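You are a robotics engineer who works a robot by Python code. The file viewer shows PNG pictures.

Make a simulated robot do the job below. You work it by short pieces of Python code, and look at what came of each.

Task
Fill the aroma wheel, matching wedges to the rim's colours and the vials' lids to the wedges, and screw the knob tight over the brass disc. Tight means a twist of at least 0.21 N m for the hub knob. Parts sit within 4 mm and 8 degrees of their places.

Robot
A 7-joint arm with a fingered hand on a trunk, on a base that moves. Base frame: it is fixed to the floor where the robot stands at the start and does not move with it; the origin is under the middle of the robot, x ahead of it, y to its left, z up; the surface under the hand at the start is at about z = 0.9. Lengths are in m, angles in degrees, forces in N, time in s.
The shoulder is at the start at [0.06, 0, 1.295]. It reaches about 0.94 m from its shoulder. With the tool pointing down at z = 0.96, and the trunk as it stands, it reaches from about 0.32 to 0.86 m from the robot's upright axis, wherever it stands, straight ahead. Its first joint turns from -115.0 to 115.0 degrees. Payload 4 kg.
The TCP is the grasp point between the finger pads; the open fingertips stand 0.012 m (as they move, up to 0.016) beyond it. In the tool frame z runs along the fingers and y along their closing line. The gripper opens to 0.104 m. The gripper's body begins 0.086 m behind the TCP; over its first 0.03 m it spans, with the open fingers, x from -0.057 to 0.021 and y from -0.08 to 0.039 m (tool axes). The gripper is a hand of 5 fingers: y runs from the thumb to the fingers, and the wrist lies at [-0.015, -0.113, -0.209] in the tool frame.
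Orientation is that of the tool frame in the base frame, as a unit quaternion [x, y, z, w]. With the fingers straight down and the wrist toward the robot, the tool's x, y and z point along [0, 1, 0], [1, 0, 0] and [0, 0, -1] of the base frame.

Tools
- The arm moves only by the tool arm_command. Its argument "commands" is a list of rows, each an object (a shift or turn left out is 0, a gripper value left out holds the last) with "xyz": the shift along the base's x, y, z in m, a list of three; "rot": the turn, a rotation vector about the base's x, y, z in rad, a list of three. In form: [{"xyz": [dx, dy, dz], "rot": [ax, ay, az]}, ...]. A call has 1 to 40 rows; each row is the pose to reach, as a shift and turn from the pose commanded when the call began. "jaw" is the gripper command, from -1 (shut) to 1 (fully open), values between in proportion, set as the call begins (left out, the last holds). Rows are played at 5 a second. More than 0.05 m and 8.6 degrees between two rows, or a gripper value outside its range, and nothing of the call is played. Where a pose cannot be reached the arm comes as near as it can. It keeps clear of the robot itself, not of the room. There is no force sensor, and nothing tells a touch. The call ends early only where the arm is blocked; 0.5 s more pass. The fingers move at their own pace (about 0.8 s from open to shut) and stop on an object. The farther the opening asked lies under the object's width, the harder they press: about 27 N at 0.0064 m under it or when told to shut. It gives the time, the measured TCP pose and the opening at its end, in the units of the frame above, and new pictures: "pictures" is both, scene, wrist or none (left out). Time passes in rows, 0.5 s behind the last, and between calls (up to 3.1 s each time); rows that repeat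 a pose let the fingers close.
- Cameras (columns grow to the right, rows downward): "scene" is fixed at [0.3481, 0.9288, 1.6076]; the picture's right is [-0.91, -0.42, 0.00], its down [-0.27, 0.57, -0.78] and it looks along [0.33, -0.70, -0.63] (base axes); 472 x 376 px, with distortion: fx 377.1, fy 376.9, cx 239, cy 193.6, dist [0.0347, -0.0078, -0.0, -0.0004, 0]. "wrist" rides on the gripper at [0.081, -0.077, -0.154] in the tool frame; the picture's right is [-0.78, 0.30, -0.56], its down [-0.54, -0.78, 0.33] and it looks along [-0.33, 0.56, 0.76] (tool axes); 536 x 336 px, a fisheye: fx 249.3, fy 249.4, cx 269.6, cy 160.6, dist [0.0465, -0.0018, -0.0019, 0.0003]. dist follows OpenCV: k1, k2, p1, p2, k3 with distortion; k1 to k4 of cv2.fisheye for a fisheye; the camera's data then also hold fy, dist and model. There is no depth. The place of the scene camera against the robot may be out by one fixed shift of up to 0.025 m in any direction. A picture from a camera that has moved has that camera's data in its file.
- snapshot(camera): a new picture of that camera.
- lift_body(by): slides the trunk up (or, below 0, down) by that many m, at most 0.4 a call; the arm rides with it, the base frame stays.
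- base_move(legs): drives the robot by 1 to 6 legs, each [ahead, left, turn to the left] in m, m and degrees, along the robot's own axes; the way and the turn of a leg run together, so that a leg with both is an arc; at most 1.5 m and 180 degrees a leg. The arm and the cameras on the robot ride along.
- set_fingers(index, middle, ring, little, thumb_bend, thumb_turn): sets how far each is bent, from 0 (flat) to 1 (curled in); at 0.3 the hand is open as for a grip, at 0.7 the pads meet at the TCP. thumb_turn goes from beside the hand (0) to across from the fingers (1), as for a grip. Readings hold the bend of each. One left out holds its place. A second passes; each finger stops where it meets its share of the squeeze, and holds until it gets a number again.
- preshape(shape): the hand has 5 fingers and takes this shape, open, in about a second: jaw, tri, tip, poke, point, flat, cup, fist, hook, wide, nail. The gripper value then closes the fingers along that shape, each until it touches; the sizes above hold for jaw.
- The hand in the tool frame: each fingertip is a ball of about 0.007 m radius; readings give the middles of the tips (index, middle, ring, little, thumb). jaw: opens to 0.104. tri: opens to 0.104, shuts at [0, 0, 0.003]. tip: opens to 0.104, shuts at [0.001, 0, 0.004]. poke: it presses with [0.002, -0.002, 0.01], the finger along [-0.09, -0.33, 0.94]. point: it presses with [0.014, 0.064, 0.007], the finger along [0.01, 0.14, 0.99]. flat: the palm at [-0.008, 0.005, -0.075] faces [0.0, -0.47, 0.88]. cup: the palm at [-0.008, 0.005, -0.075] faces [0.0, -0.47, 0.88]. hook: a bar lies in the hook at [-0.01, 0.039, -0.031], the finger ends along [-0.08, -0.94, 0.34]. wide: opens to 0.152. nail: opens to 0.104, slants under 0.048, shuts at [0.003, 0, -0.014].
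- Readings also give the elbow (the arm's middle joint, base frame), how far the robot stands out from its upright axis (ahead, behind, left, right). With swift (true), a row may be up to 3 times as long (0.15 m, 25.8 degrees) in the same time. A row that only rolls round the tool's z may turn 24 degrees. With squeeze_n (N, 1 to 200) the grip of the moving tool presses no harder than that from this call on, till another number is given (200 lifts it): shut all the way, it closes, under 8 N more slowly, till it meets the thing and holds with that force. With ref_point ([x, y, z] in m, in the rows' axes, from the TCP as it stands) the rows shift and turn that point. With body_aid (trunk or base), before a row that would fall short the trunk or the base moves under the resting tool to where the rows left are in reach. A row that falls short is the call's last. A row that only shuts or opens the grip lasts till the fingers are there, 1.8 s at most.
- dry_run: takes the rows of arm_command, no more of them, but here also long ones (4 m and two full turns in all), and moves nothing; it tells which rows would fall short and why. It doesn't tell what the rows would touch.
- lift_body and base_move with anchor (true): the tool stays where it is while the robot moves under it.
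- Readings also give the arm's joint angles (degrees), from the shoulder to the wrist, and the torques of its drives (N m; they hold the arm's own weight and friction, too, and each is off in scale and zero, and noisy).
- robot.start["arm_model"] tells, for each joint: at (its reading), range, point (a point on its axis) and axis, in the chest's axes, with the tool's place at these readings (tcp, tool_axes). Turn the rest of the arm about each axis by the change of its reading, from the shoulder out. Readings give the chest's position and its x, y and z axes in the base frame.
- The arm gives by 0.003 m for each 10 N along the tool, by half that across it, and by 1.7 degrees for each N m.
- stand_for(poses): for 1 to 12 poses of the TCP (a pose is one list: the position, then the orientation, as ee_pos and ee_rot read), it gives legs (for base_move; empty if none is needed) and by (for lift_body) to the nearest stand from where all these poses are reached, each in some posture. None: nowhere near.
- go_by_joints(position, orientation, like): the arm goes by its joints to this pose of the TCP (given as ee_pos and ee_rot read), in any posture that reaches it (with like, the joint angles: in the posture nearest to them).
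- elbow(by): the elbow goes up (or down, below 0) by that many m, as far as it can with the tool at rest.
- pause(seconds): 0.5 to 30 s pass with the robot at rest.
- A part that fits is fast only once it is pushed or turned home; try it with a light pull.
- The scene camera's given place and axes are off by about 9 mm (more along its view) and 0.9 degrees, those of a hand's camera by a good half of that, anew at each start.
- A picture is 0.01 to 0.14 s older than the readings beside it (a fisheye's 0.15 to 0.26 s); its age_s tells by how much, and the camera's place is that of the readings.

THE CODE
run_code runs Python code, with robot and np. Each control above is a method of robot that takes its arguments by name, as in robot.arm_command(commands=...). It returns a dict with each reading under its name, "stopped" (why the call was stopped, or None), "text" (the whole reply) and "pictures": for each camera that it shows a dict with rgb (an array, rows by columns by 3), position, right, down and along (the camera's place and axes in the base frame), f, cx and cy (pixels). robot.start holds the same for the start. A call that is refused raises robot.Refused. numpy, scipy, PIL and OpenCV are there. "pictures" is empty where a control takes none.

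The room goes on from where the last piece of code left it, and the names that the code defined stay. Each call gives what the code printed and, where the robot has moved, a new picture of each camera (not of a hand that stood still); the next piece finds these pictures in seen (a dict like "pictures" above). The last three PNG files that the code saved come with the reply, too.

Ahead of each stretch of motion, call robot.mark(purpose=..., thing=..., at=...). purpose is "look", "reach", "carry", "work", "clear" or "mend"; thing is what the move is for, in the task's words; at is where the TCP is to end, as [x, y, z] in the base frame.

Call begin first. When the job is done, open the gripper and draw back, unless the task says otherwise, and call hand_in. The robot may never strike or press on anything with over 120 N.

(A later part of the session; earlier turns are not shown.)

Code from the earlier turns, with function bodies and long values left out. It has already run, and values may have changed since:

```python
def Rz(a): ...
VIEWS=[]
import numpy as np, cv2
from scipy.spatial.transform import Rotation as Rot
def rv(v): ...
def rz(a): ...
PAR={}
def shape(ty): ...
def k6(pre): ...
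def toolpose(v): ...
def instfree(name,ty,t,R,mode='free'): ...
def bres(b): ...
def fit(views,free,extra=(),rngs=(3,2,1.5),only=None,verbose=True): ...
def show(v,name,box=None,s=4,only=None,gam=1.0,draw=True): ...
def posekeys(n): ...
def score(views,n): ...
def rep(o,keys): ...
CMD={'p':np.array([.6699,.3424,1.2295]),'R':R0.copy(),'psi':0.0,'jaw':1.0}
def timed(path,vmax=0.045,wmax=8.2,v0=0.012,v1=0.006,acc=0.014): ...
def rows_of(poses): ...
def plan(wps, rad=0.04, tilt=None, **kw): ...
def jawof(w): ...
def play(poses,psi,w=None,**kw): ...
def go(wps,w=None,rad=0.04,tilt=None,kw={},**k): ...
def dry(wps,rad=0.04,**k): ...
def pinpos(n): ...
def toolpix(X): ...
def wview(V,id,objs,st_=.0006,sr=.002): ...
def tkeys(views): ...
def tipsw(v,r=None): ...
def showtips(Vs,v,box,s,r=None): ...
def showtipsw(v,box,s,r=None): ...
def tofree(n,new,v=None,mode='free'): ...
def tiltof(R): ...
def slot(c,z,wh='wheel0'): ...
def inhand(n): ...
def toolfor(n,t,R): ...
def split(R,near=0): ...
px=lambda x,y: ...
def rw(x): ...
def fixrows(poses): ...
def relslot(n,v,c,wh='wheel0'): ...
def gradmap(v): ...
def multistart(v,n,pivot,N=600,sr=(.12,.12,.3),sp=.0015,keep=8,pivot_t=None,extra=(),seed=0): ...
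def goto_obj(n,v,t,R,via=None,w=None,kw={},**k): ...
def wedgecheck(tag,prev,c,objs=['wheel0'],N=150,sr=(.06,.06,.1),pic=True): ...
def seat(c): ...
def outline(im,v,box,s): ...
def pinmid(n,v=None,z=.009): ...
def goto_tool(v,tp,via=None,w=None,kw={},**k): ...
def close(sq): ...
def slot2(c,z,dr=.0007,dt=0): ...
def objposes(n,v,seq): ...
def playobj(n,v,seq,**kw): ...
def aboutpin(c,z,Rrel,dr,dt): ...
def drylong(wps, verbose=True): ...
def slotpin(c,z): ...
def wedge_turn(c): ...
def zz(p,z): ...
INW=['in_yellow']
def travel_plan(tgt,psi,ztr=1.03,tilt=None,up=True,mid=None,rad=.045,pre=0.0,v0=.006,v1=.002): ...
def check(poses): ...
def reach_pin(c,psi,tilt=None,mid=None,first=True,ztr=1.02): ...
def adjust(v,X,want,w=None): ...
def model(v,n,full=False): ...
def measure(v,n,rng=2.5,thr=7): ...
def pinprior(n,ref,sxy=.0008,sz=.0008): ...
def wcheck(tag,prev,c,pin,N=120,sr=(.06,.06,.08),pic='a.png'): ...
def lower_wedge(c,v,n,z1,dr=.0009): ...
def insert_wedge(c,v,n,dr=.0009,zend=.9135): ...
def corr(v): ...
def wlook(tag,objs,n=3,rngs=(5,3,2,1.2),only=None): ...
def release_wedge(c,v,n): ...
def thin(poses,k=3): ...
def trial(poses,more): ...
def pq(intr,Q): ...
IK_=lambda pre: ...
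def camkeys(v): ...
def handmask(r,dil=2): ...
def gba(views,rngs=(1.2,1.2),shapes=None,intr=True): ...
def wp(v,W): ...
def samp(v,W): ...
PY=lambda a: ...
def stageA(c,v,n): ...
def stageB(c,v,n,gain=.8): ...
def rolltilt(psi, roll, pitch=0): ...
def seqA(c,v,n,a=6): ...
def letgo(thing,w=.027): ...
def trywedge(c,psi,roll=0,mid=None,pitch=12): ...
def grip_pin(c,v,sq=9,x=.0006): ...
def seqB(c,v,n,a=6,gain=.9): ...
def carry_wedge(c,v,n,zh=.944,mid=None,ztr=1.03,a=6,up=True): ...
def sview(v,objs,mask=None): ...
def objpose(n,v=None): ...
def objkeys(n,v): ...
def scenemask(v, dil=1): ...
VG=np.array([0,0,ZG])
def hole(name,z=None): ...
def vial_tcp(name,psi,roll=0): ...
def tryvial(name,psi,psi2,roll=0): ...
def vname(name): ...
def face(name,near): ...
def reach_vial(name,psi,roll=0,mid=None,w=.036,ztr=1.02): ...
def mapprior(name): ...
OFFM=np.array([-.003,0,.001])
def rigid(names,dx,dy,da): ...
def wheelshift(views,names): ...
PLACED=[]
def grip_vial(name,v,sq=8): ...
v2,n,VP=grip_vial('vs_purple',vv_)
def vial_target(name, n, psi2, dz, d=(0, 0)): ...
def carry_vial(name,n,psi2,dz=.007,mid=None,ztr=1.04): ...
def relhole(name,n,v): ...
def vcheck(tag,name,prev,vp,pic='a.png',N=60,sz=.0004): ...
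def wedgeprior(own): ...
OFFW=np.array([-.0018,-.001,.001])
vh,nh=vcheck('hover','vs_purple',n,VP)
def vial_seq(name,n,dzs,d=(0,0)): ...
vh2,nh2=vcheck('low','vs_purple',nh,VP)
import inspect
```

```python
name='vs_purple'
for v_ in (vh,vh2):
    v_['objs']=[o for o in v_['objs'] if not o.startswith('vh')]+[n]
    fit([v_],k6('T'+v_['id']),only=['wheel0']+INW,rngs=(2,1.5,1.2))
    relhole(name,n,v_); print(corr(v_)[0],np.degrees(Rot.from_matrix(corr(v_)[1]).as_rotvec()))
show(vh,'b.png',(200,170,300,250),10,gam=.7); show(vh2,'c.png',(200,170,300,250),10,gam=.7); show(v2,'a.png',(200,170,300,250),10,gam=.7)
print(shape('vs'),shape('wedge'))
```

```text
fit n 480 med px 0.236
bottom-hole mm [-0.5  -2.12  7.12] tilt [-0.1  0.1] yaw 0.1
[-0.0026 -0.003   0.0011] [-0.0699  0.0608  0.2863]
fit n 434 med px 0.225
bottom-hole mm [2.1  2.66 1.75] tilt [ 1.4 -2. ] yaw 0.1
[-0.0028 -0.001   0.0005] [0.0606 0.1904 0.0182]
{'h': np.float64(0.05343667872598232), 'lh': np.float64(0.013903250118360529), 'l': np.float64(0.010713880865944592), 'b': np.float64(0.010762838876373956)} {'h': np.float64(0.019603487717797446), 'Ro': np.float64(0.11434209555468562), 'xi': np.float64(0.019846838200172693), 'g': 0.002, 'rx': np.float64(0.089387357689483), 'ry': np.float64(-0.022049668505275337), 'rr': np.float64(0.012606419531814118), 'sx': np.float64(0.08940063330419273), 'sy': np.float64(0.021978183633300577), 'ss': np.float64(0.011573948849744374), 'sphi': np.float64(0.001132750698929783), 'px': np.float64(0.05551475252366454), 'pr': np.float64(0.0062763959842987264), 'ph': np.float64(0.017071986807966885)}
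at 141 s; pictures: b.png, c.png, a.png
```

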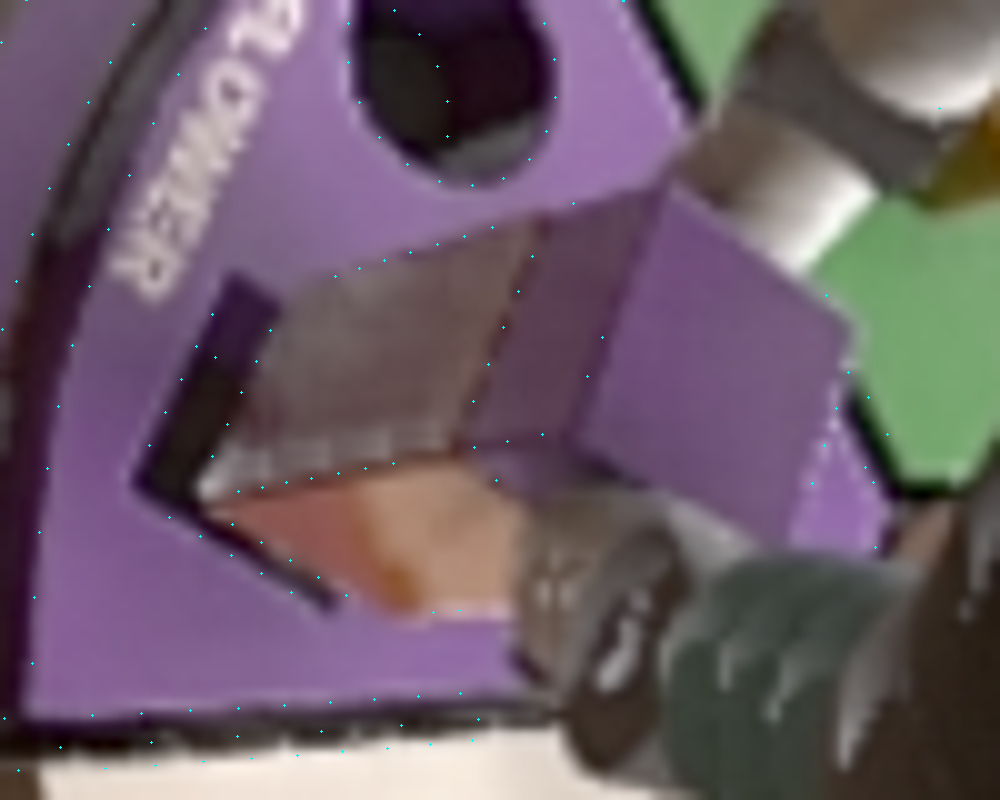

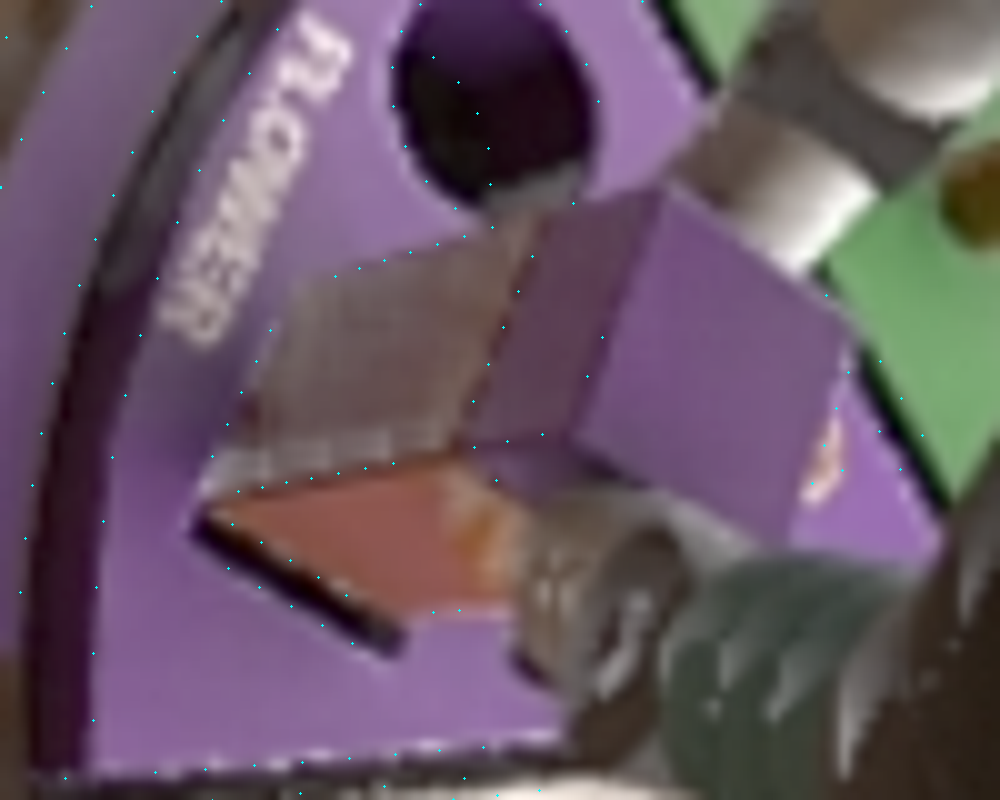

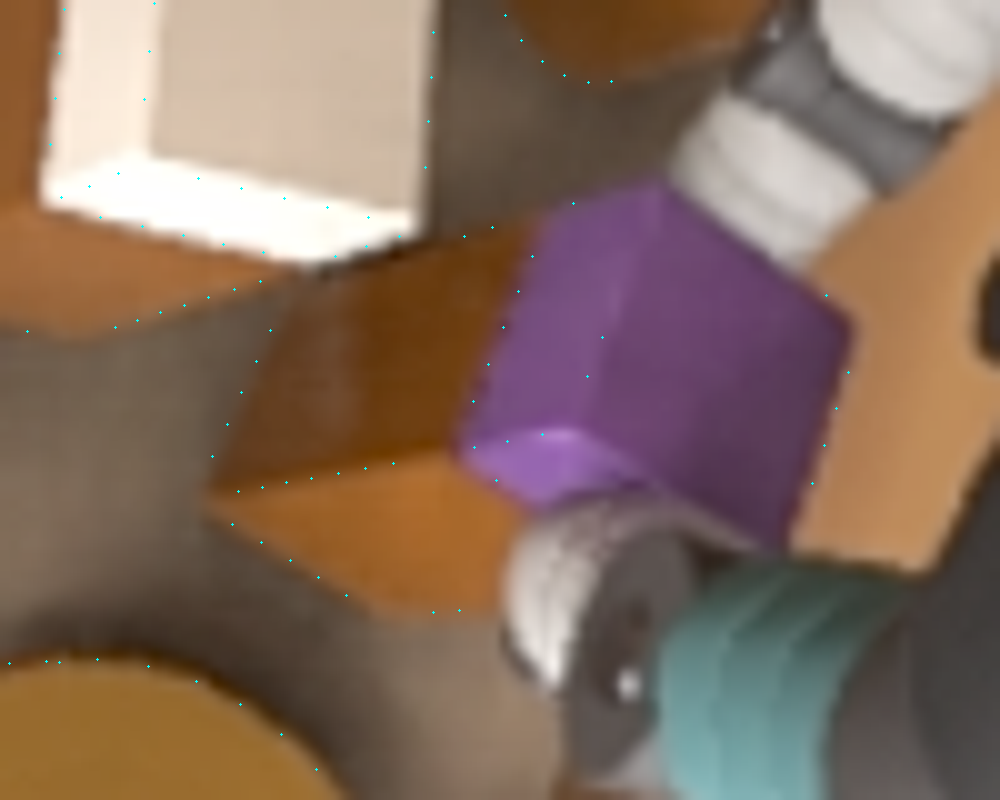

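```python
for v_ in (v2,vh,vh2):
    b=measure(v_,n,1.8); 
    if v_ is v2: print(b.keys())
    uv,nr,vis,nm,ln=model(v_,n,True)
    r_=bres(b)
    idx=b['idx'] if 'idx' in b else None
    print({k:(np.shape(x)) for k,x in b.items() if k!='v'})
    if idx is not None:
        for e in sorted(set(np.array(nm)[idx])):
            m=np.array(nm)[idx]==e; print('  ',e,m.sum(),r_[m].round(1),uv[idx][m].mean(0).round(0),nr[idx][m].mean(0).round(2))
```

```text
Traceback (most recent call last):
  File "code82", line 3, in <module>
    if v_ is v2: print(b.keys())
                       ^^^^^^
AttributeError: 'NoneType' object has no attribute 'keys'
at 141 s; pictures: none, as the robot has not moved
```

```python
print(v2['objs'],v2.keys())
for v_,nn in ((v2,'g_vs_purple'),(vh,n),(vh2,n)):
    b=measure(v_,nn,1.8)
    if b is None: print('none'); continue
    uv,nr,vis,nm,ln=model(v_,nn,True)
    r_=bres(b)
    print({k:(np.shape(x) if not isinstance(x,dict) else 'd') for k,x in b.items()})
    print(len(uv),vis.sum(),type(nm),nm[:3] if hasattr(nm,'__len__') else nm,ln[:3])
import dis
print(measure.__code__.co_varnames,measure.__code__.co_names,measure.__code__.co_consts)
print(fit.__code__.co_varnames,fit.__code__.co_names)
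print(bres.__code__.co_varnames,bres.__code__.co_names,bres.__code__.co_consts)
```

```text
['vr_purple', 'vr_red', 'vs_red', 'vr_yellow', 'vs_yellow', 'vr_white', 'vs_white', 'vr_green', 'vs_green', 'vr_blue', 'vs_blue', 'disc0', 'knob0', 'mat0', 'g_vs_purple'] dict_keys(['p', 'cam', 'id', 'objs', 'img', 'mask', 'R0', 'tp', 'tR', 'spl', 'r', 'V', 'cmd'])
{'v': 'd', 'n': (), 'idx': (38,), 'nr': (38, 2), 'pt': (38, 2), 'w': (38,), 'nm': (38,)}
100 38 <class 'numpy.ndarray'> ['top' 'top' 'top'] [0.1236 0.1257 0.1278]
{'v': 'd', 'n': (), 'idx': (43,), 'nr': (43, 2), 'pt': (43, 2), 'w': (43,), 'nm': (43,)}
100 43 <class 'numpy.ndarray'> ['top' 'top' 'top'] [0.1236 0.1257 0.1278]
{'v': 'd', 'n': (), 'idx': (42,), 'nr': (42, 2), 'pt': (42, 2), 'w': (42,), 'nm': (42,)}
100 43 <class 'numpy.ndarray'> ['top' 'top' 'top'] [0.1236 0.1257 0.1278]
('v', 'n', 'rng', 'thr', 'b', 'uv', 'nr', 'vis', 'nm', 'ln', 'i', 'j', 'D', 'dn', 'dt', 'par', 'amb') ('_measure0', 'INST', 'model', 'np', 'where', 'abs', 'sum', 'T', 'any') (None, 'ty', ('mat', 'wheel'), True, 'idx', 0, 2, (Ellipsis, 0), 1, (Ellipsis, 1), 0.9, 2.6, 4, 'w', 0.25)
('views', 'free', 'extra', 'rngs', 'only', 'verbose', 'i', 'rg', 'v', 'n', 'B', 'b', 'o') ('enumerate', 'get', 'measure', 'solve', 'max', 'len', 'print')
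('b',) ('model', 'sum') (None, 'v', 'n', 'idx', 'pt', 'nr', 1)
at 141 s; pictures: none, as the robot has not moved
```

```python
for v_,nn in ((v2,'g_vs_purple'),(vh,n),(vh2,n)):
    b=measure(v_,nn,1.8); r_=bres(b); print(v_['id'])
    # group by name and normal
    key=[(a,int(np.round(np.degrees(np.arctan2(q[1],q[0]))/30))) for a,q in zip(b['nm'],b['nr'])]
    for k in sorted(set(key)):
        m=np.array([x==k for x in key]); print('  ',k,b['pt'][m].mean(0).round(0),b['nr'][m].mean(0).round(2),r_[m].round(1),b['w'][m].round(1))
```

```text
53v
   (np.str_('bot'), -5) [224. 209.] [-0.91 -0.42] [0.5 0.5 0.6 0.3 0.3] [0.3 0.3 0.4 0.3 0.5]
   (np.str_('bot'), 4) [229. 226.] [-0.53  0.85] [-0.1  0.  -0.1 -0.1  0.2] [0.7 0.8 0.8 0.8 0.8]
   (np.str_('lid'), -5) [250. 202.] [-0.93 -0.38] [-0.1  0.1  0.5  0.   0.7] [0.9 1.  1.  1.  0.9]
   (np.str_('lid'), 4) [249. 218.] [-0.55  0.84] [-0.] [1.]
   (np.str_('lids'), 2) [257. 190.] [0.3  0.95] [0.3] [0.6]
   (np.str_('lids'), 3) [250. 213.] [0.19 0.98] [0.2 0.6 0.5] [0.7 0.6 0.7]
   (np.str_('side'), 2) [247. 192.] [0.3  0.95] [0.4 0.6] [0.2 0.2]
   (np.str_('side'), 3) [234. 220.] [0.16 0.99] [-0.2 -0.  -0.2 -0.1  0.  -0.1  0.1 -0.4 -0.5] [0.4 0.4 0.5 0.5 0.6 0.6 0.6 0.3 0.3]
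   (np.str_('top'), -5) [260. 206.] [-0.93 -0.36] [0.5 1.1] [0.4 0.5]
   (np.str_('top'), -2) [282. 199.] [ 0.6 -0.8] [0.2] [0.9]
   (np.str_('top'), 1) [282. 212.] [0.95 0.31] [-0.   0.   0.5  0.6] [1. 1. 1. 1.]
54v
   (np.str_('bot'), -5) [224. 209.] [-0.91 -0.42] [0.  0.1 0.6 0.5 0.2] [0.9 0.9 0.8 0.9 0.9]
   (np.str_('bot'), 4) [228. 226.] [-0.53  0.85] [-0.1 -0.1 -0.4 -0.  -0.2] [0.9 0.9 0.9 0.9 0.8]
   (np.str_('lid'), -5) [249. 202.] [-0.93 -0.38] [-1.  -1.  -0.7 -0.6 -1. ] [0.8 1.  1.  0.5 0.8]
   (np.str_('lid'), 4) [249. 218.] [-0.55  0.84] [-1.1] [1.]
   (np.str_('lids'), 2) [257. 190.] [0.3  0.95] [-0.1] [0.7]
   (np.str_('lids'), 3) [250. 214.] [0.19 0.98] [-0.9 -1.2  0.4] [0.6 0.6 0.3]
   (np.str_('side'), 2) [241. 194.] [0.3  0.96] [0.6 0.9 0.5 0.5 0.2 0.2 0.5] [0.5 0.5 0.6 0.6 0.6 0.6 0.6]
   (np.str_('side'), 3) [234. 220.] [0.16 0.99] [ 0.6  0.4  0.4  0.7  0.6 -1.1 -1.3 -0.7 -0.9] [0.5 0.5 0.4 0.6 0.5 0.6 0.6 0.5 0.6]
   (np.str_('top'), -5) [260. 206.] [-0.93 -0.36] [0.9 1.2] [1. 1.]
   (np.str_('top'), -2) [282. 200.] [ 0.6 -0.8] [0.8] [0.9]
   (np.str_('top'), 1) [282. 212.] [0.95 0.31] [ 1.1  0.8 -0.5 -0.3] [1. 1. 1. 1.]
55v
   (np.str_('bot'), -5) [224. 208.] [-0.91 -0.42] [-0.6 -0.5  0.7 -0.1] [0.8 0.7 0.5 0.9]
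   (np.str_('bot'), 4) [228. 226.] [-0.53  0.85] [-0.4 -0.1 -0.5 -0.1 -0.3] [0.9 0.9 0.9 0.9 0.8]
   (np.str_('lid'), -5) [249. 202.] [-0.93 -0.38] [-1.1 -1.  -0.7 -0.5 -1. ] [1.  1.  0.9 0.6 0.9]
   (np.str_('lid'), 4) [249. 218.] [-0.55  0.84] [-1.1] [1.]
   (np.str_('lids'), 2) [257. 191.] [0.3  0.95] [-0.7] [0.2]
   (np.str_('lids'), 3) [250. 214.] [0.19 0.98] [-1.1  0.4  0.4] [0.5 0.4 0.3]
   (np.str_('side'), 2) [241. 194.] [0.3  0.96] [ 0.6  0.9  0.5  0.5  0.2  0.3 -0. ] [0.4 0.5 0.6 0.6 0.6 0.6 0.2]
   (np.str_('side'), 3) [234. 220.] [0.16 0.99] [0.5 0.5 0.4 0.6 0.5 0.8 0.5 0.4 0.6] [0.5 0.5 0.5 0.6 0.6 0.6 0.6 0.5 0.6]
   (np.str_('top'), -5) [260. 206.] [-0.93 -0.36] [0.9 1.2] [1. 1.]
   (np.str_('top'), -2) [282. 199.] [ 0.6 -0.8] [-0.2] [0.9]
   (np.str_('top'), 1) [282. 212.] [0.95 0.31] [ 0.5  0.4  0.9 -0.5] [1. 1. 1. 1.]
at 141 s; pictures: none, as the robot has not moved
```

```python
def edgeres(v,nn,rng=1.8,names=('bot','side')):
    b=measure(v,nn,rng)
    if b is None: return
    r_=bres(b); key=[(str(a),int(np.round(np.degrees(np.arctan2(q[1],q[0]))/45))) for a,q in zip(b['nm'],b['nr'])]
    print(' '.join('%s%d:%.1f(%d)'%(k[0],k[1],np.median(r_[[x==k for x in key]]),sum(x==k for x in key)) for k in sorted(set(key))))
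def vlook(tag,name,n,pic='a.png',box=(190,160,310,260),s=8):
    objs=['wheel0']+INW+PLACED; v=wlook(tag,objs+[n],only=objs); own='in_'+name.split('_')[1]
    v['rel']=relhole(name,n,v); print('tool-cmd',(corr(v)[0]*1e3).round(1),'tips',v['r']['fingertips'][0],v['r']['fingertips'][4]); edgeres(v,n)
    if pic: show(v,pic,box,s,gam=.7)
    return v
robot.mark(purpose='carry',thing=vname(name),at=(CMD['p']-[.002,.003,.0215]).tolist())
playobj(n,vh2,vial_seq(name,n,[.002,.002]))
v=vlook('over',name,n)
```

```text
t 141.2 rows 2 cmd [ 0.8135 -0.0027  0.9846] psi 7.2 err mm [-1.4 -1.9  1.7] deg [-0.09  0.01  0.01] w 0.017 stopped None
fit n 457 med px 0.233
bottom-hole mm [1.46 0.15 2.1 ] tilt [ 0.2 -0.5] yaw 0.0
tool-cmd [-1.7 -1.   0.6] tips [0.0004, 0.0144, 0.0042] [0.0002, -0.0178, 0.0027]
bot-3:0.1(5) bot3:-0.2(5) lid-4:-1.0(5) lid3:-1.1(1) lids2:0.0(4) side2:0.5(16) top-4:1.1(2) top-1:-0.2(1) top0:0.8(4)
at 141 s; pictures: scene, wrist, a.png
```

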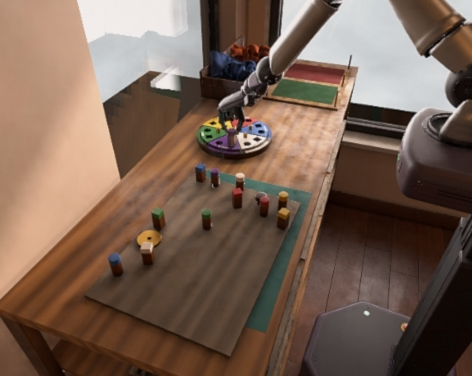

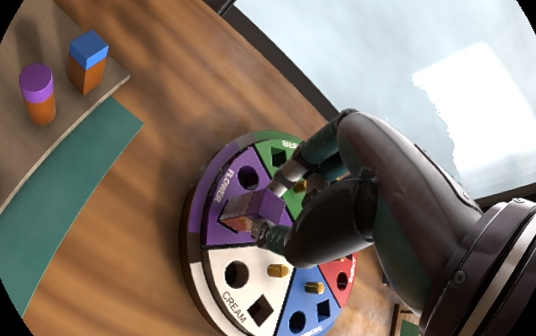

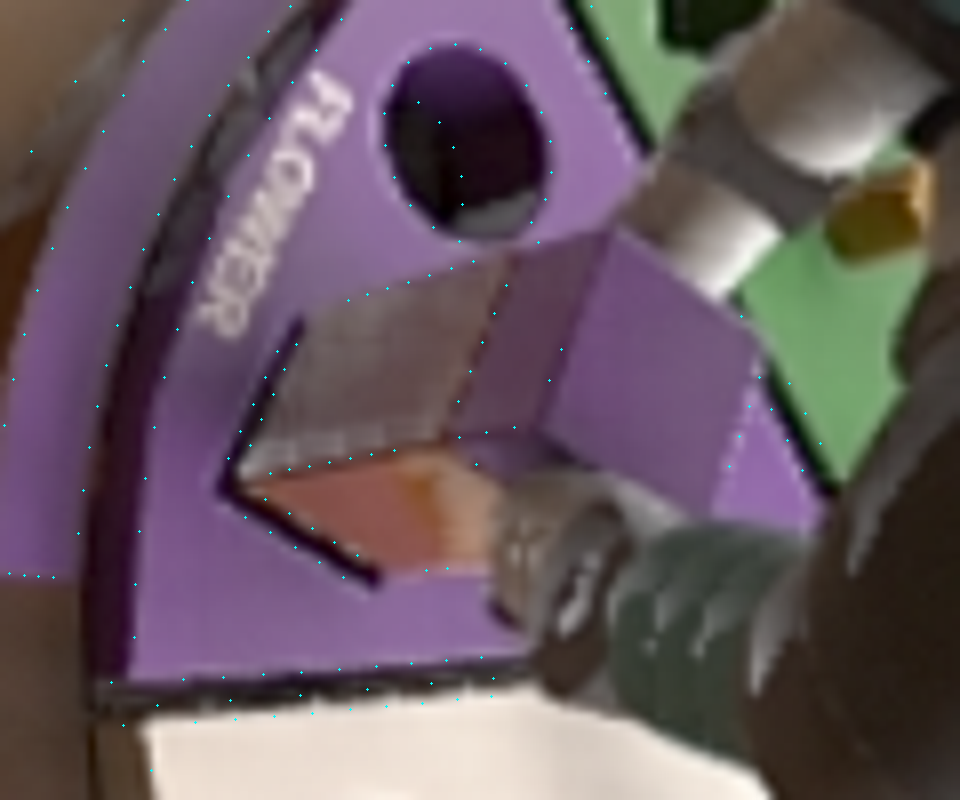

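```python
playobj(n,v,vial_seq(name,n,[.0015,.0005,-.002,-.0025]))
v=vlook('enter',name,n)
```

```text
t 142.1 rows 4 cmd [ 0.8124 -0.0027  0.98  ] psi 7.2 err mm [-0.3 -1.9  2. ] deg [-0.18  0.11  0.09] w 0.017 stopped None
fit n 449 med px 0.195
bottom-hole mm [-0.44 -1.36 -0.67] tilt [-0.3  0.3] yaw 0.1
tool-cmd [-1.9 -2.1  2.4] tips [0.0004, 0.0144, 0.0042] [0.0002, -0.0178, 0.0027]
lid-4:-1.0(5) lid3:-1.2(1) lids2:0.4(4) side2:0.5(16) top-4:1.1(2) top-1:-0.8(1) top0:1.0(4)
at 142 s; pictures: scene, wrist, a.png
```

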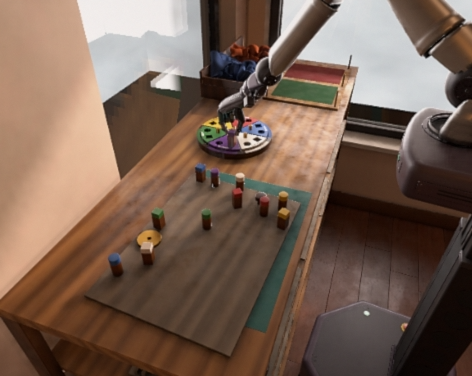

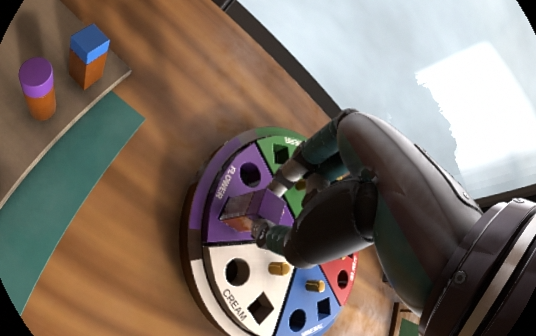

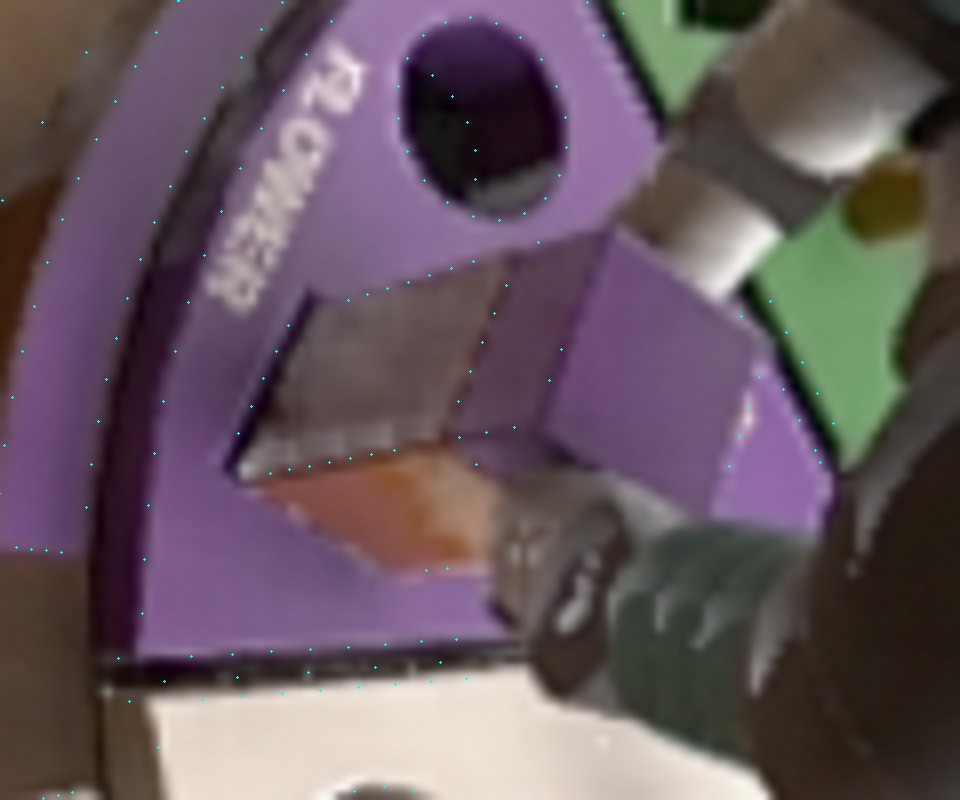

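```python
def nudge(ds,**kw):
    p0=CMD['p'].copy(); R=CMD['R'].copy(); return play([(p0+np.array(d)*1e-3,R) for d in ds],CMD['psi'],**kw)
nudge([(.9,1.2,1.5),(.9,1.2,0),(.9,1.2,-1)])
v=vlook('enter2',name,n)
```

```text
t 143.1 rows 3 cmd [ 0.8133 -0.0015  0.979 ] psi 7.2 err mm [-1.2 -2.7  0.3] deg [-0.18  0.11  0.09] w 0.017 stopped None
fit n 435 med px 0.213
bottom-hole mm [ 0.01  0.18 -3.83] tilt [-0.3  0.3] yaw 0.1
tool-cmd [-2.4 -1.8  0.2] tips [0.0004, 0.0144, 0.0042] [0.0002, -0.0178, 0.0027]
lid-4:-1.0(5) lid3:-1.1(1) lids2:0.4(4) side2:0.5(16) top-4:1.1(2) top-1:0.9(1) top0:0.8(4)
at 143 s; pictures: scene, wrist, a.png
```

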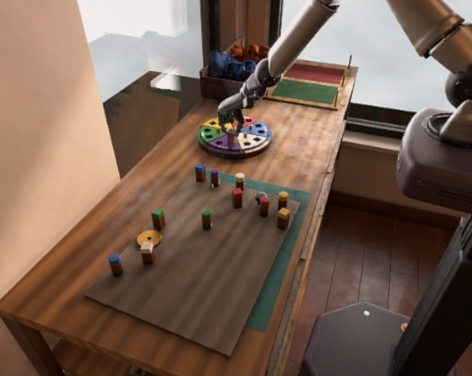

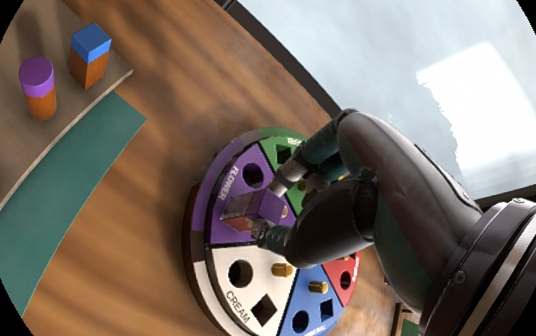

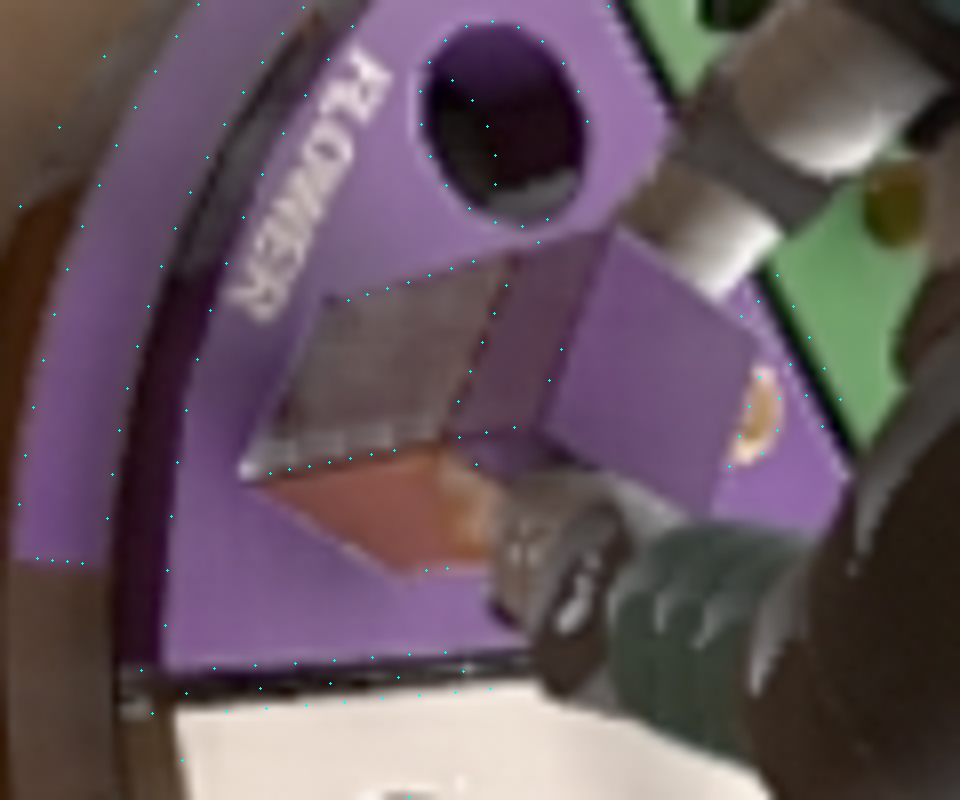

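```python
playobj(n,v,vial_seq(name,n,[-.010,-.016,-.0195,-.0203]))
v=vlook('down',name,n)
```

```text
t 144.3 rows 4 cmd [ 0.8131 -0.0019  0.9625] psi 7.1 err mm [-1.1 -2.3 -0. ] deg [-0.21  0.01  0.03] w 0.017 stopped None
fit n 401 med px 0.211
bottom-hole mm [ -0.13  -0.51 -19.73] tilt [-0.1 -0.1] yaw 0.0
tool-cmd [-2.6 -2.2  0.8] tips [0.0004, 0.0144, 0.0042] [0.0002, -0.0178, 0.0027]
lid-4:-1.0(5) lid3:0.0(1) lids2:0.3(4) side2:0.8(8) top-4:1.1(2) top-1:0.8(1) top0:-0.2(4)
at 144 s; pictures: scene, wrist, a.png
```

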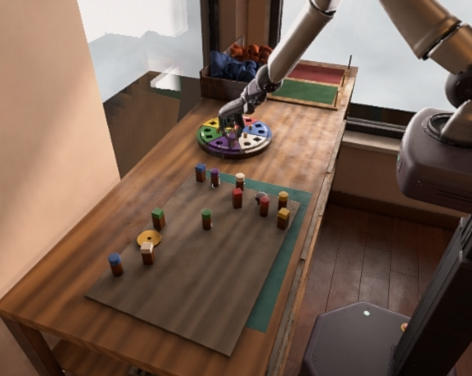

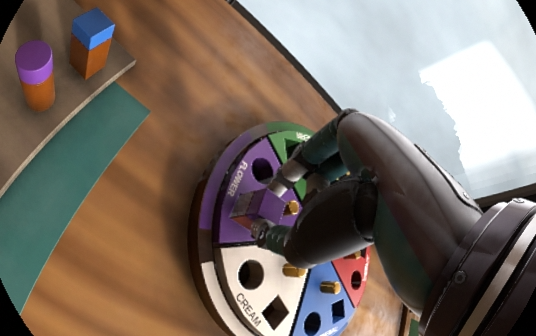

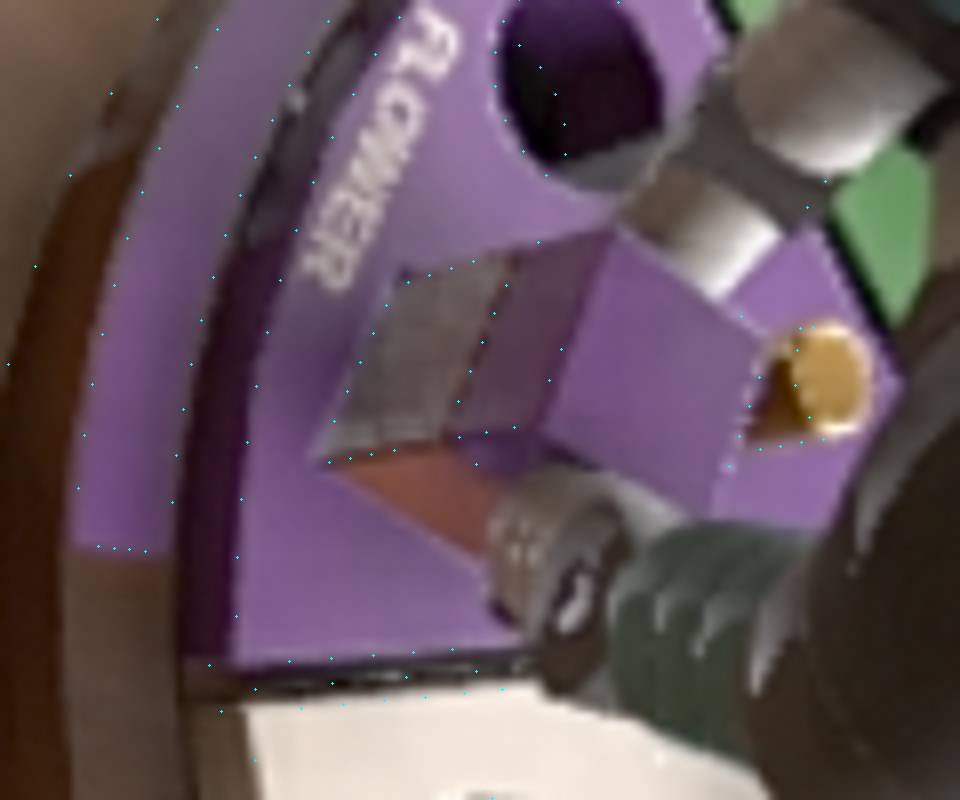

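```python
print(v['r']['fingertips'])
def placed(name,n,v):
    t,R=objpose(n,v); p,a=hole(name); _,yw=tiltof(R)
    if name[:2]=='vs': yw=a
    instfree('p_'+name,name[:2],np.r_[p[:2],p[2]-.0196],Rz(yw),'free'); PLACED.append('p_'+name)
placed(name,n,v)
for ps2 in (-24.2,65.8): print(tryvial('vs_white',23.8,ps2))
print(hole('vs_white'))
```

```text
[[0.0004, 0.0144, 0.0042], [-0.0076, -0.0028, -0.0576], [-0.0248, -0.0037, -0.0667], [-0.0366, -0.0054, -0.071], [0.0002, -0.0178, 0.0027]]
vs_white 23.8 -24.2 0 17 14 every row is in reach
True
vs_white 23.8 65.8 0 17 14 every row is in reach
True
(array([ 0.7499, -0.075 ,  0.9347]), np.float64(155.80586919079755))
at 144 s; pictures: scene, wrist
```

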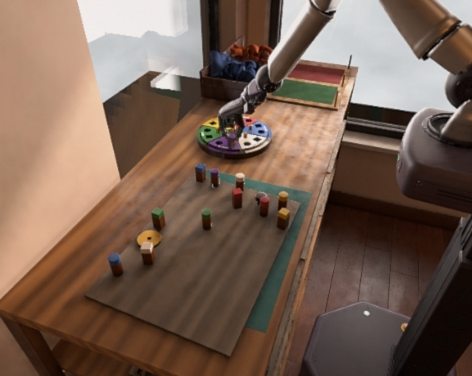

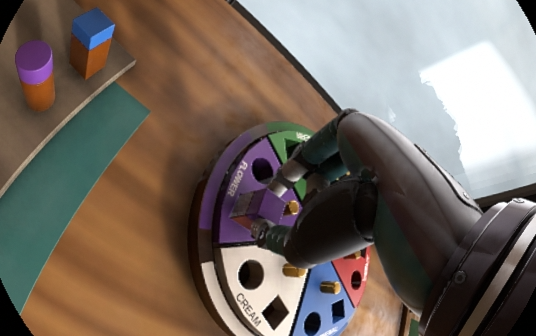

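```python
letgo(vname(name),w=.033)
name='vs_white'
v=reach_vial(name,23.8)
show(v,'a.png',(150,110,350,290),5,gam=.7)
```

```text
t 146.0 rows 1 cmd [ 0.8131 -0.0019  0.9625] psi 7.1 err mm [-1.9 -2.4  0.5] deg [-0.21  0.01  0.12] w 0.0327 stopped None
t 150.8 rows 17 cmd [0.7817 0.5005 0.9632] psi 23.8 err mm [-1.2 -2.7  1. ] deg [ 0.06  0.1  -0.08] w 0.038 stopped None
[-40.1, 67.1, -7.4, 70.2, -20.6, 7.3, 35.4]
fit n 208 med px 0.231
off [-0.0017 -0.0015  0.0011] vial in tool [ 0.0023 -0.0019  0.0076] yaw 23.690440052081595
at 151 s; pictures: scene, wrist, a.png
```

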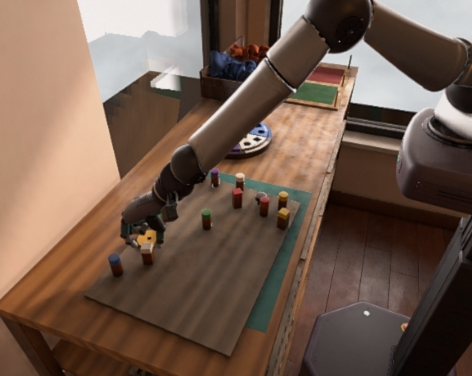

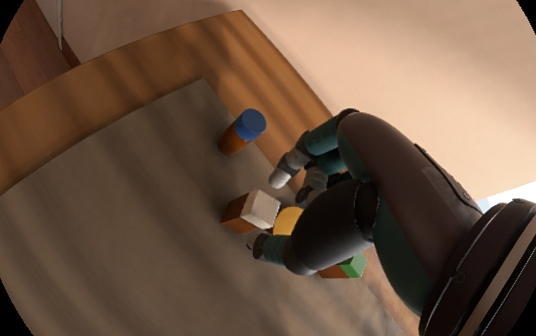

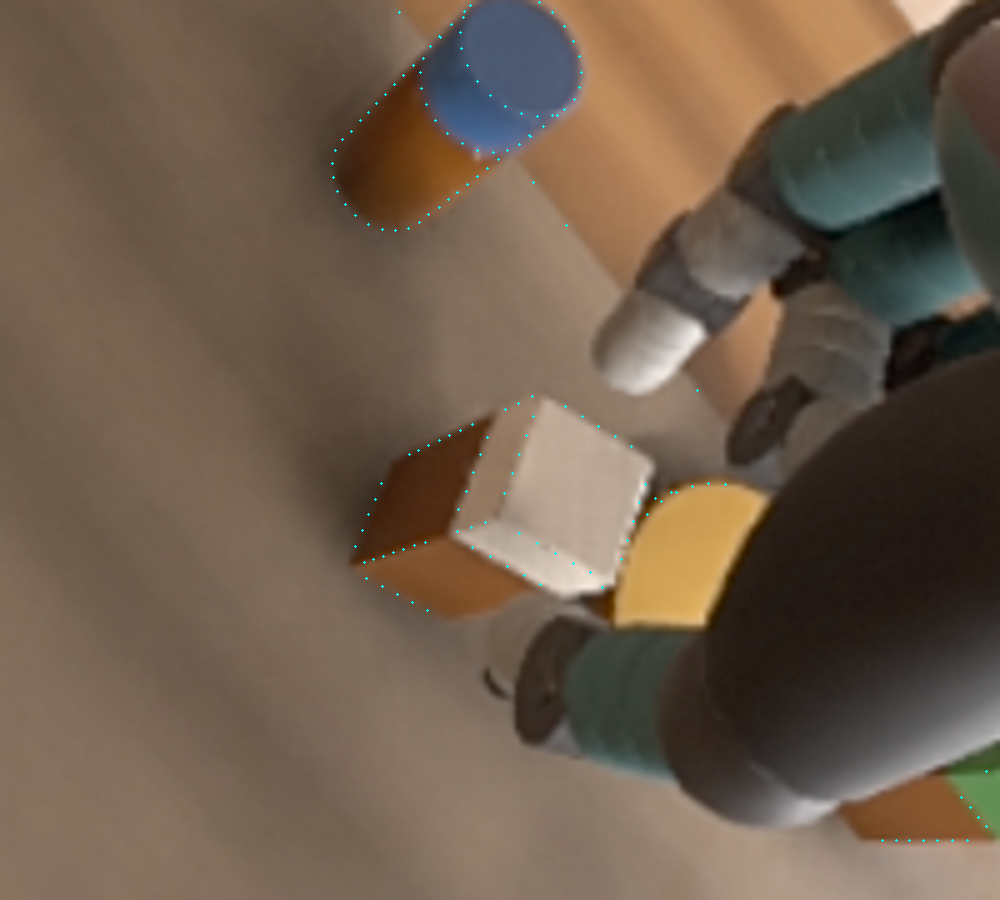

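```python
v2,n,VP=grip_vial(name,v)
edgeres(v2,'g_'+name)
show(v2,'a.png',(190,160,310,260),8,gam=.7)
```

```text
t 151.6 rows 2 cmd [0.7803 0.5019 0.959 ] psi 23.8 err mm [-0.6 -1.2  1.5] deg [ 0.06  0.1  -0.08] w 0.038 stopped None
t 153.4 rows 1 cmd [0.7803 0.5019 0.959 ] psi 23.8 err mm [-0.8 -1.3  1.3] deg [ 0.06  0.1  -0.08] w 0.0212 stopped None
[0.0011, 0.0172, 0.0041] [-0.0004, -0.0145, 0.0018]
fit n 150 med px 0.225
fit n 35 med px 0.370
vial in tool [-0.      0.0011  0.0037] turned 4.1 off [-0.0017 -0.0009  0.0013]
bot-4:-0.5(4) bot3:-1.5(2) lid-4:-0.5(5) lids1:0.4(1) lids2:0.9(3) side1:-0.1(7) side2:-0.1(7) top-4:0.8(3) top-1:-0.0(1) top0:-0.3(4)
at 153 s; pictures: scene, wrist, a.png
```

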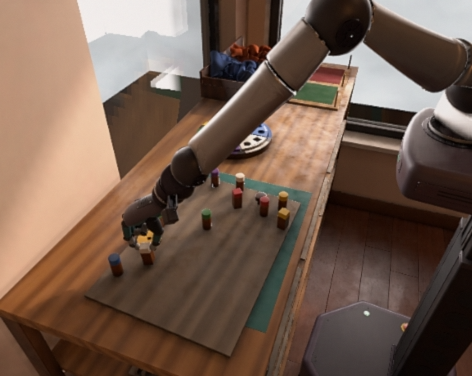

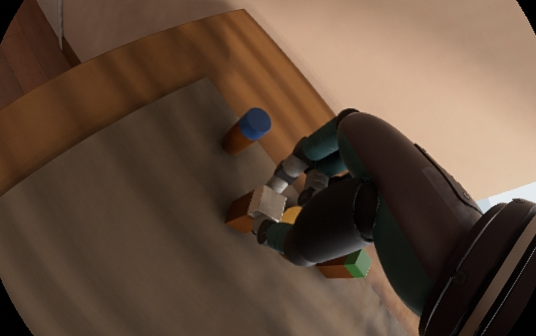

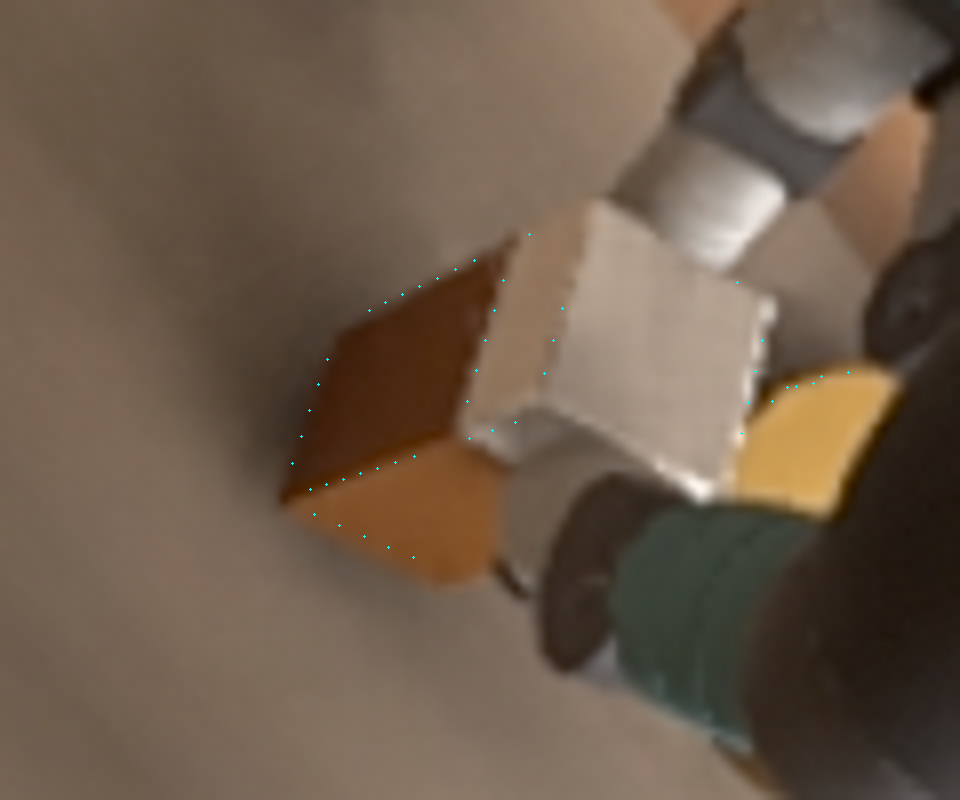

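```python
def fitheld(v2,name,n,pic='a.png'):
    # full in-hand pose at the grip: the foot still stands near its place on the mat, the lid is between the tips
    ty=name[:2]; ft=np.array(v2['r']['fingertips']); ymid=(ft[0,1]+ft[4,1])/2
    v2['objs']=[o for o in v2['objs'] if o!='g_'+name and o!=n]+[n]
    t0,R0=objpose(name); tt,RR=toolpose(v2); th,Rh=RR.T@(t0-tt),RR.T@R0
    best=[]
    for f in (0,.5,1):
        g=th+Rh@VG; g1=g.copy(); g1[1]=ymid+.0002; foot=th+(g1-g)*f
        ax=(g1-foot)/np.linalg.norm(g1-foot); z0=Rh[:,2]; cr=np.cross(z0,ax); R=rv(cr)@Rh
        instfree(n,ty,g1-R@VG,R,'hand')
        def pr():
            t,R=inhand(n); tw,Rw=objpose(n,v2); gp=t+R@VG; dr=Rot.from_matrix(R0.T@Rw).as_rotvec()
            return np.r_[(gp[1]-ymid-.0002)/.0005,(gp[0]-g[0])/.002,(tw[2]-t0[2]-.0002)/.0003,(tw[:2]-t0[:2])/.003,dr/[.06,.06,.06 if ty=='vs' else .002]]
        fit([v2],k6(n),extra=[(pr,k6(n))],only=[n],rngs=(2.5,2,1.5,1.2),verbose=False); best.append((score([v2],n),*inhand(n)))
    print('scores',[round(b[0],1) for b in best]); b=max(best,key=lambda a:a[0]); instfree(n,ty,b[1],b[2],'hand')
    tw,Rw=objpose(n,v2); tl,yw=tiltof(Rw); print('grip pt',(b[1]+b[2]@VG)*1e3,'foot moved',((tw-t0)*1e3).round(1),'tilt',tl.round(1),'turn %.1f'%(yw-tiltof(R0)[1])); edgeres(v2,n)
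    if pic: show(v2,pic,(190,160,310,260),8,gam=.7)
fitheld(v2,name,n)
```

```text
scores [np.float64(19.4), np.float64(19.4), np.float64(19.4)]
grip pt [0.0354 1.4328 3.5397] foot moved [0.2 1.  0.2] tilt [-0.2  3. ] turn 2.4
bot-4:0.6(5) bot3:0.1(5) lid-4:-0.3(5) lids1:0.2(1) lids2:0.1(3) side1:0.1(7) side2:-0.3(8) top-4:0.7(3) top-1:0.2(1) top0:-0.1(5)
at 153 s; pictures: a.png
```

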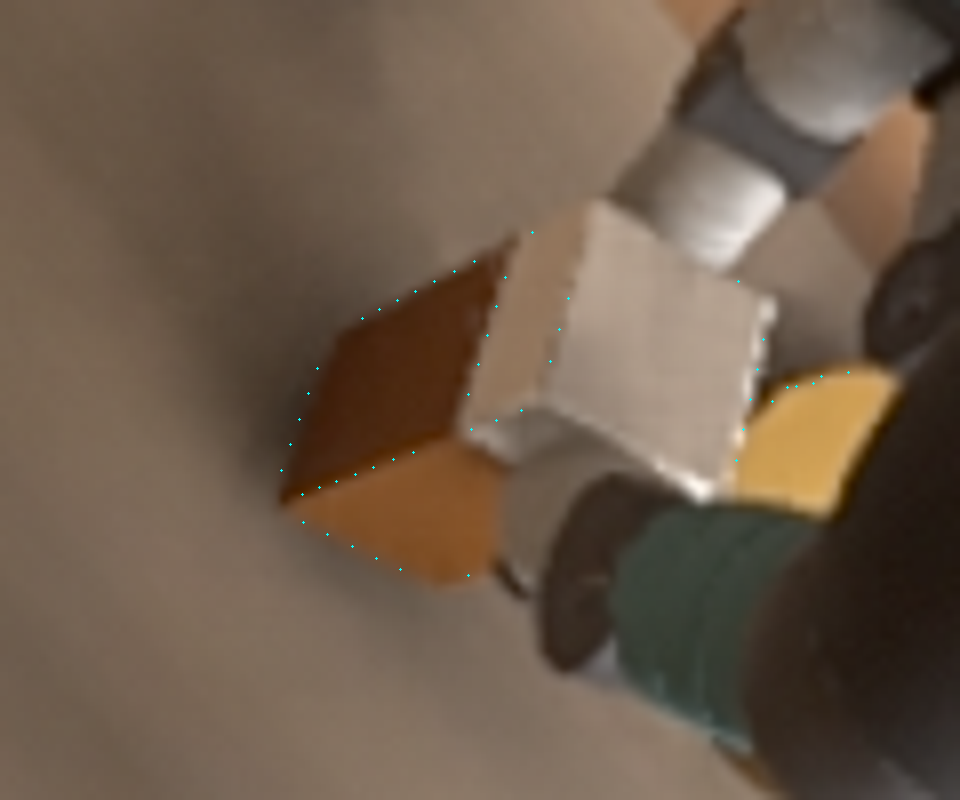

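```python
print(OFFW,OFFM)
carry_vial(name,n,65.8,dz=.005)
v=vlook('hover',name,n)
```

```text
[-0.0018 -0.001   0.001 ] [-0.003  0.     0.001]
t 158.4 rows 19 cmd [ 0.751  -0.0754  0.9876] psi 63.4 err mm [-2.3 -1.2  0.8] deg [-0.07 -0.03 -0.22] w 0.0214 stopped None
[65.9, 89.2, 71.2, 70.2, -42.0, 57.1, -78.4]
fit n 468 med px 0.191
bottom-hole mm [-0.54 -1.15  4.4 ] tilt [-0.1  0.1] yaw -0.3
tool-cmd [-2.2 -2.1  0.4] tips [0.0005, 0.017, 0.0036] [0.0002, -0.0148, 0.0015]
bot-4:-0.4(5) bot3:-1.3(5) lid-4:-0.6(5) lids1:-0.3(1) lids2:0.4(3) side1:0.4(7) side2:1.0(8) top-4:-0.5(3) top0:1.2(5)
at 158 s; pictures: scene, wrist, a.png
```

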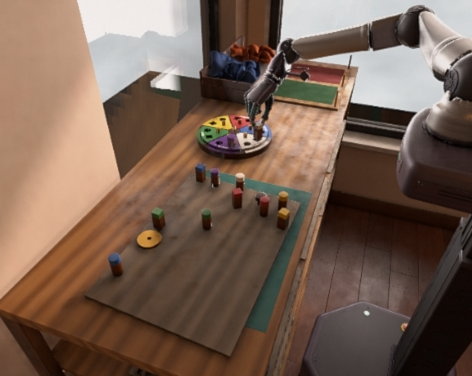

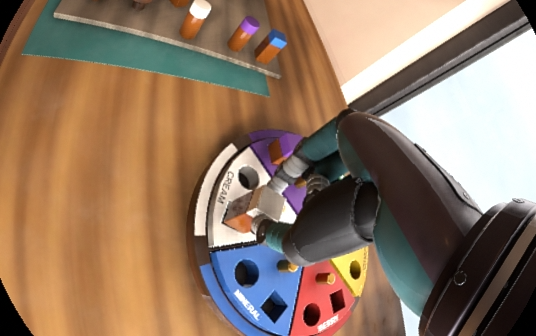

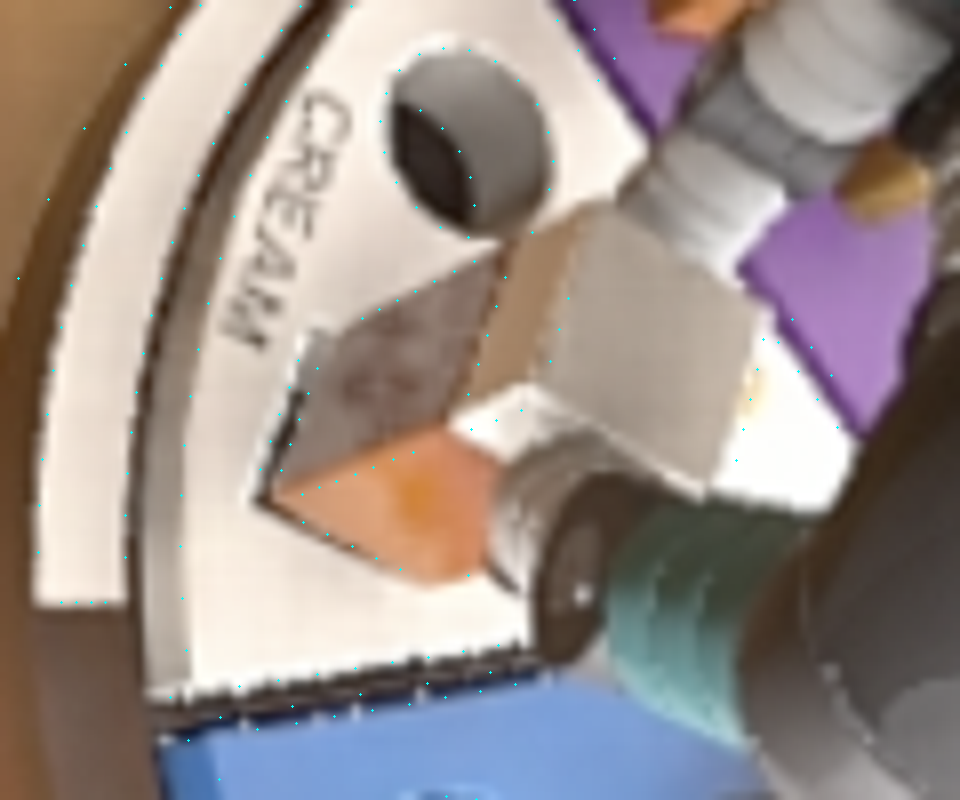

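```python
def refit(v,name,n,sp=.0005,sr=.015,pic='a.png',rngs=(1.5,1.2,1.2),init=None):
    ty=name[:2]; m='r'+v['id']; t0,R0=inhand(n); instfree(m,ty,t0,R0,'hand'); v['objs']=[o for o in v['objs'] if o not in(n,m)]+[m]
    g0=t0+R0@VG
    if init is not None: instfree(m,ty,t0+np.array(init)*1e-3,R0,'hand')
    pr=lambda:np.r_[(inhand(m)[0]+inhand(m)[1]@VG-g0)/[sp,sp,sp*.7],Rot.from_matrix(R0.T@inhand(m)[1]).as_rotvec()/[sr,sr,1.5*sr if ty=='vs' else .001]]
    fit([v],k6(m),extra=[(pr,k6(m))],only=[m],rngs=rngs,verbose=False)
    t,R=inhand(m); print('foot shift',((t-t0)*1e3).round(2),'grip shift',((t+R@VG-g0)*1e3).round(2),'rot',np.degrees(Rot.from_matrix(R@R0.T).as_rotvec()).round(1))
    v['rel']=relhole(name,m,v); edgeres(v,m)
    if pic: show(v,pic,(190,160,310,260),8,gam=.7)
    return m
m=refit(v,name,n,init=(.8,.2,0))
```

```text
foot shift [0.33 0.35 0.11] grip shift [0.35 0.19 0.1 ] rot [-0.2 -0.1  0.8]
bottom-hole mm [-0.67 -0.69  4.3 ] tilt [0.1 0. ] yaw -1.0
bot-4:-0.0(5) bot3:-0.2(5) lid-4:0.0(5) lids1:0.9(1) lids2:1.5(3) side1:-0.2(7) side2:0.1(8) top-4:-0.1(3) top0:1.0(4)
at 158 s; pictures: a.png
```

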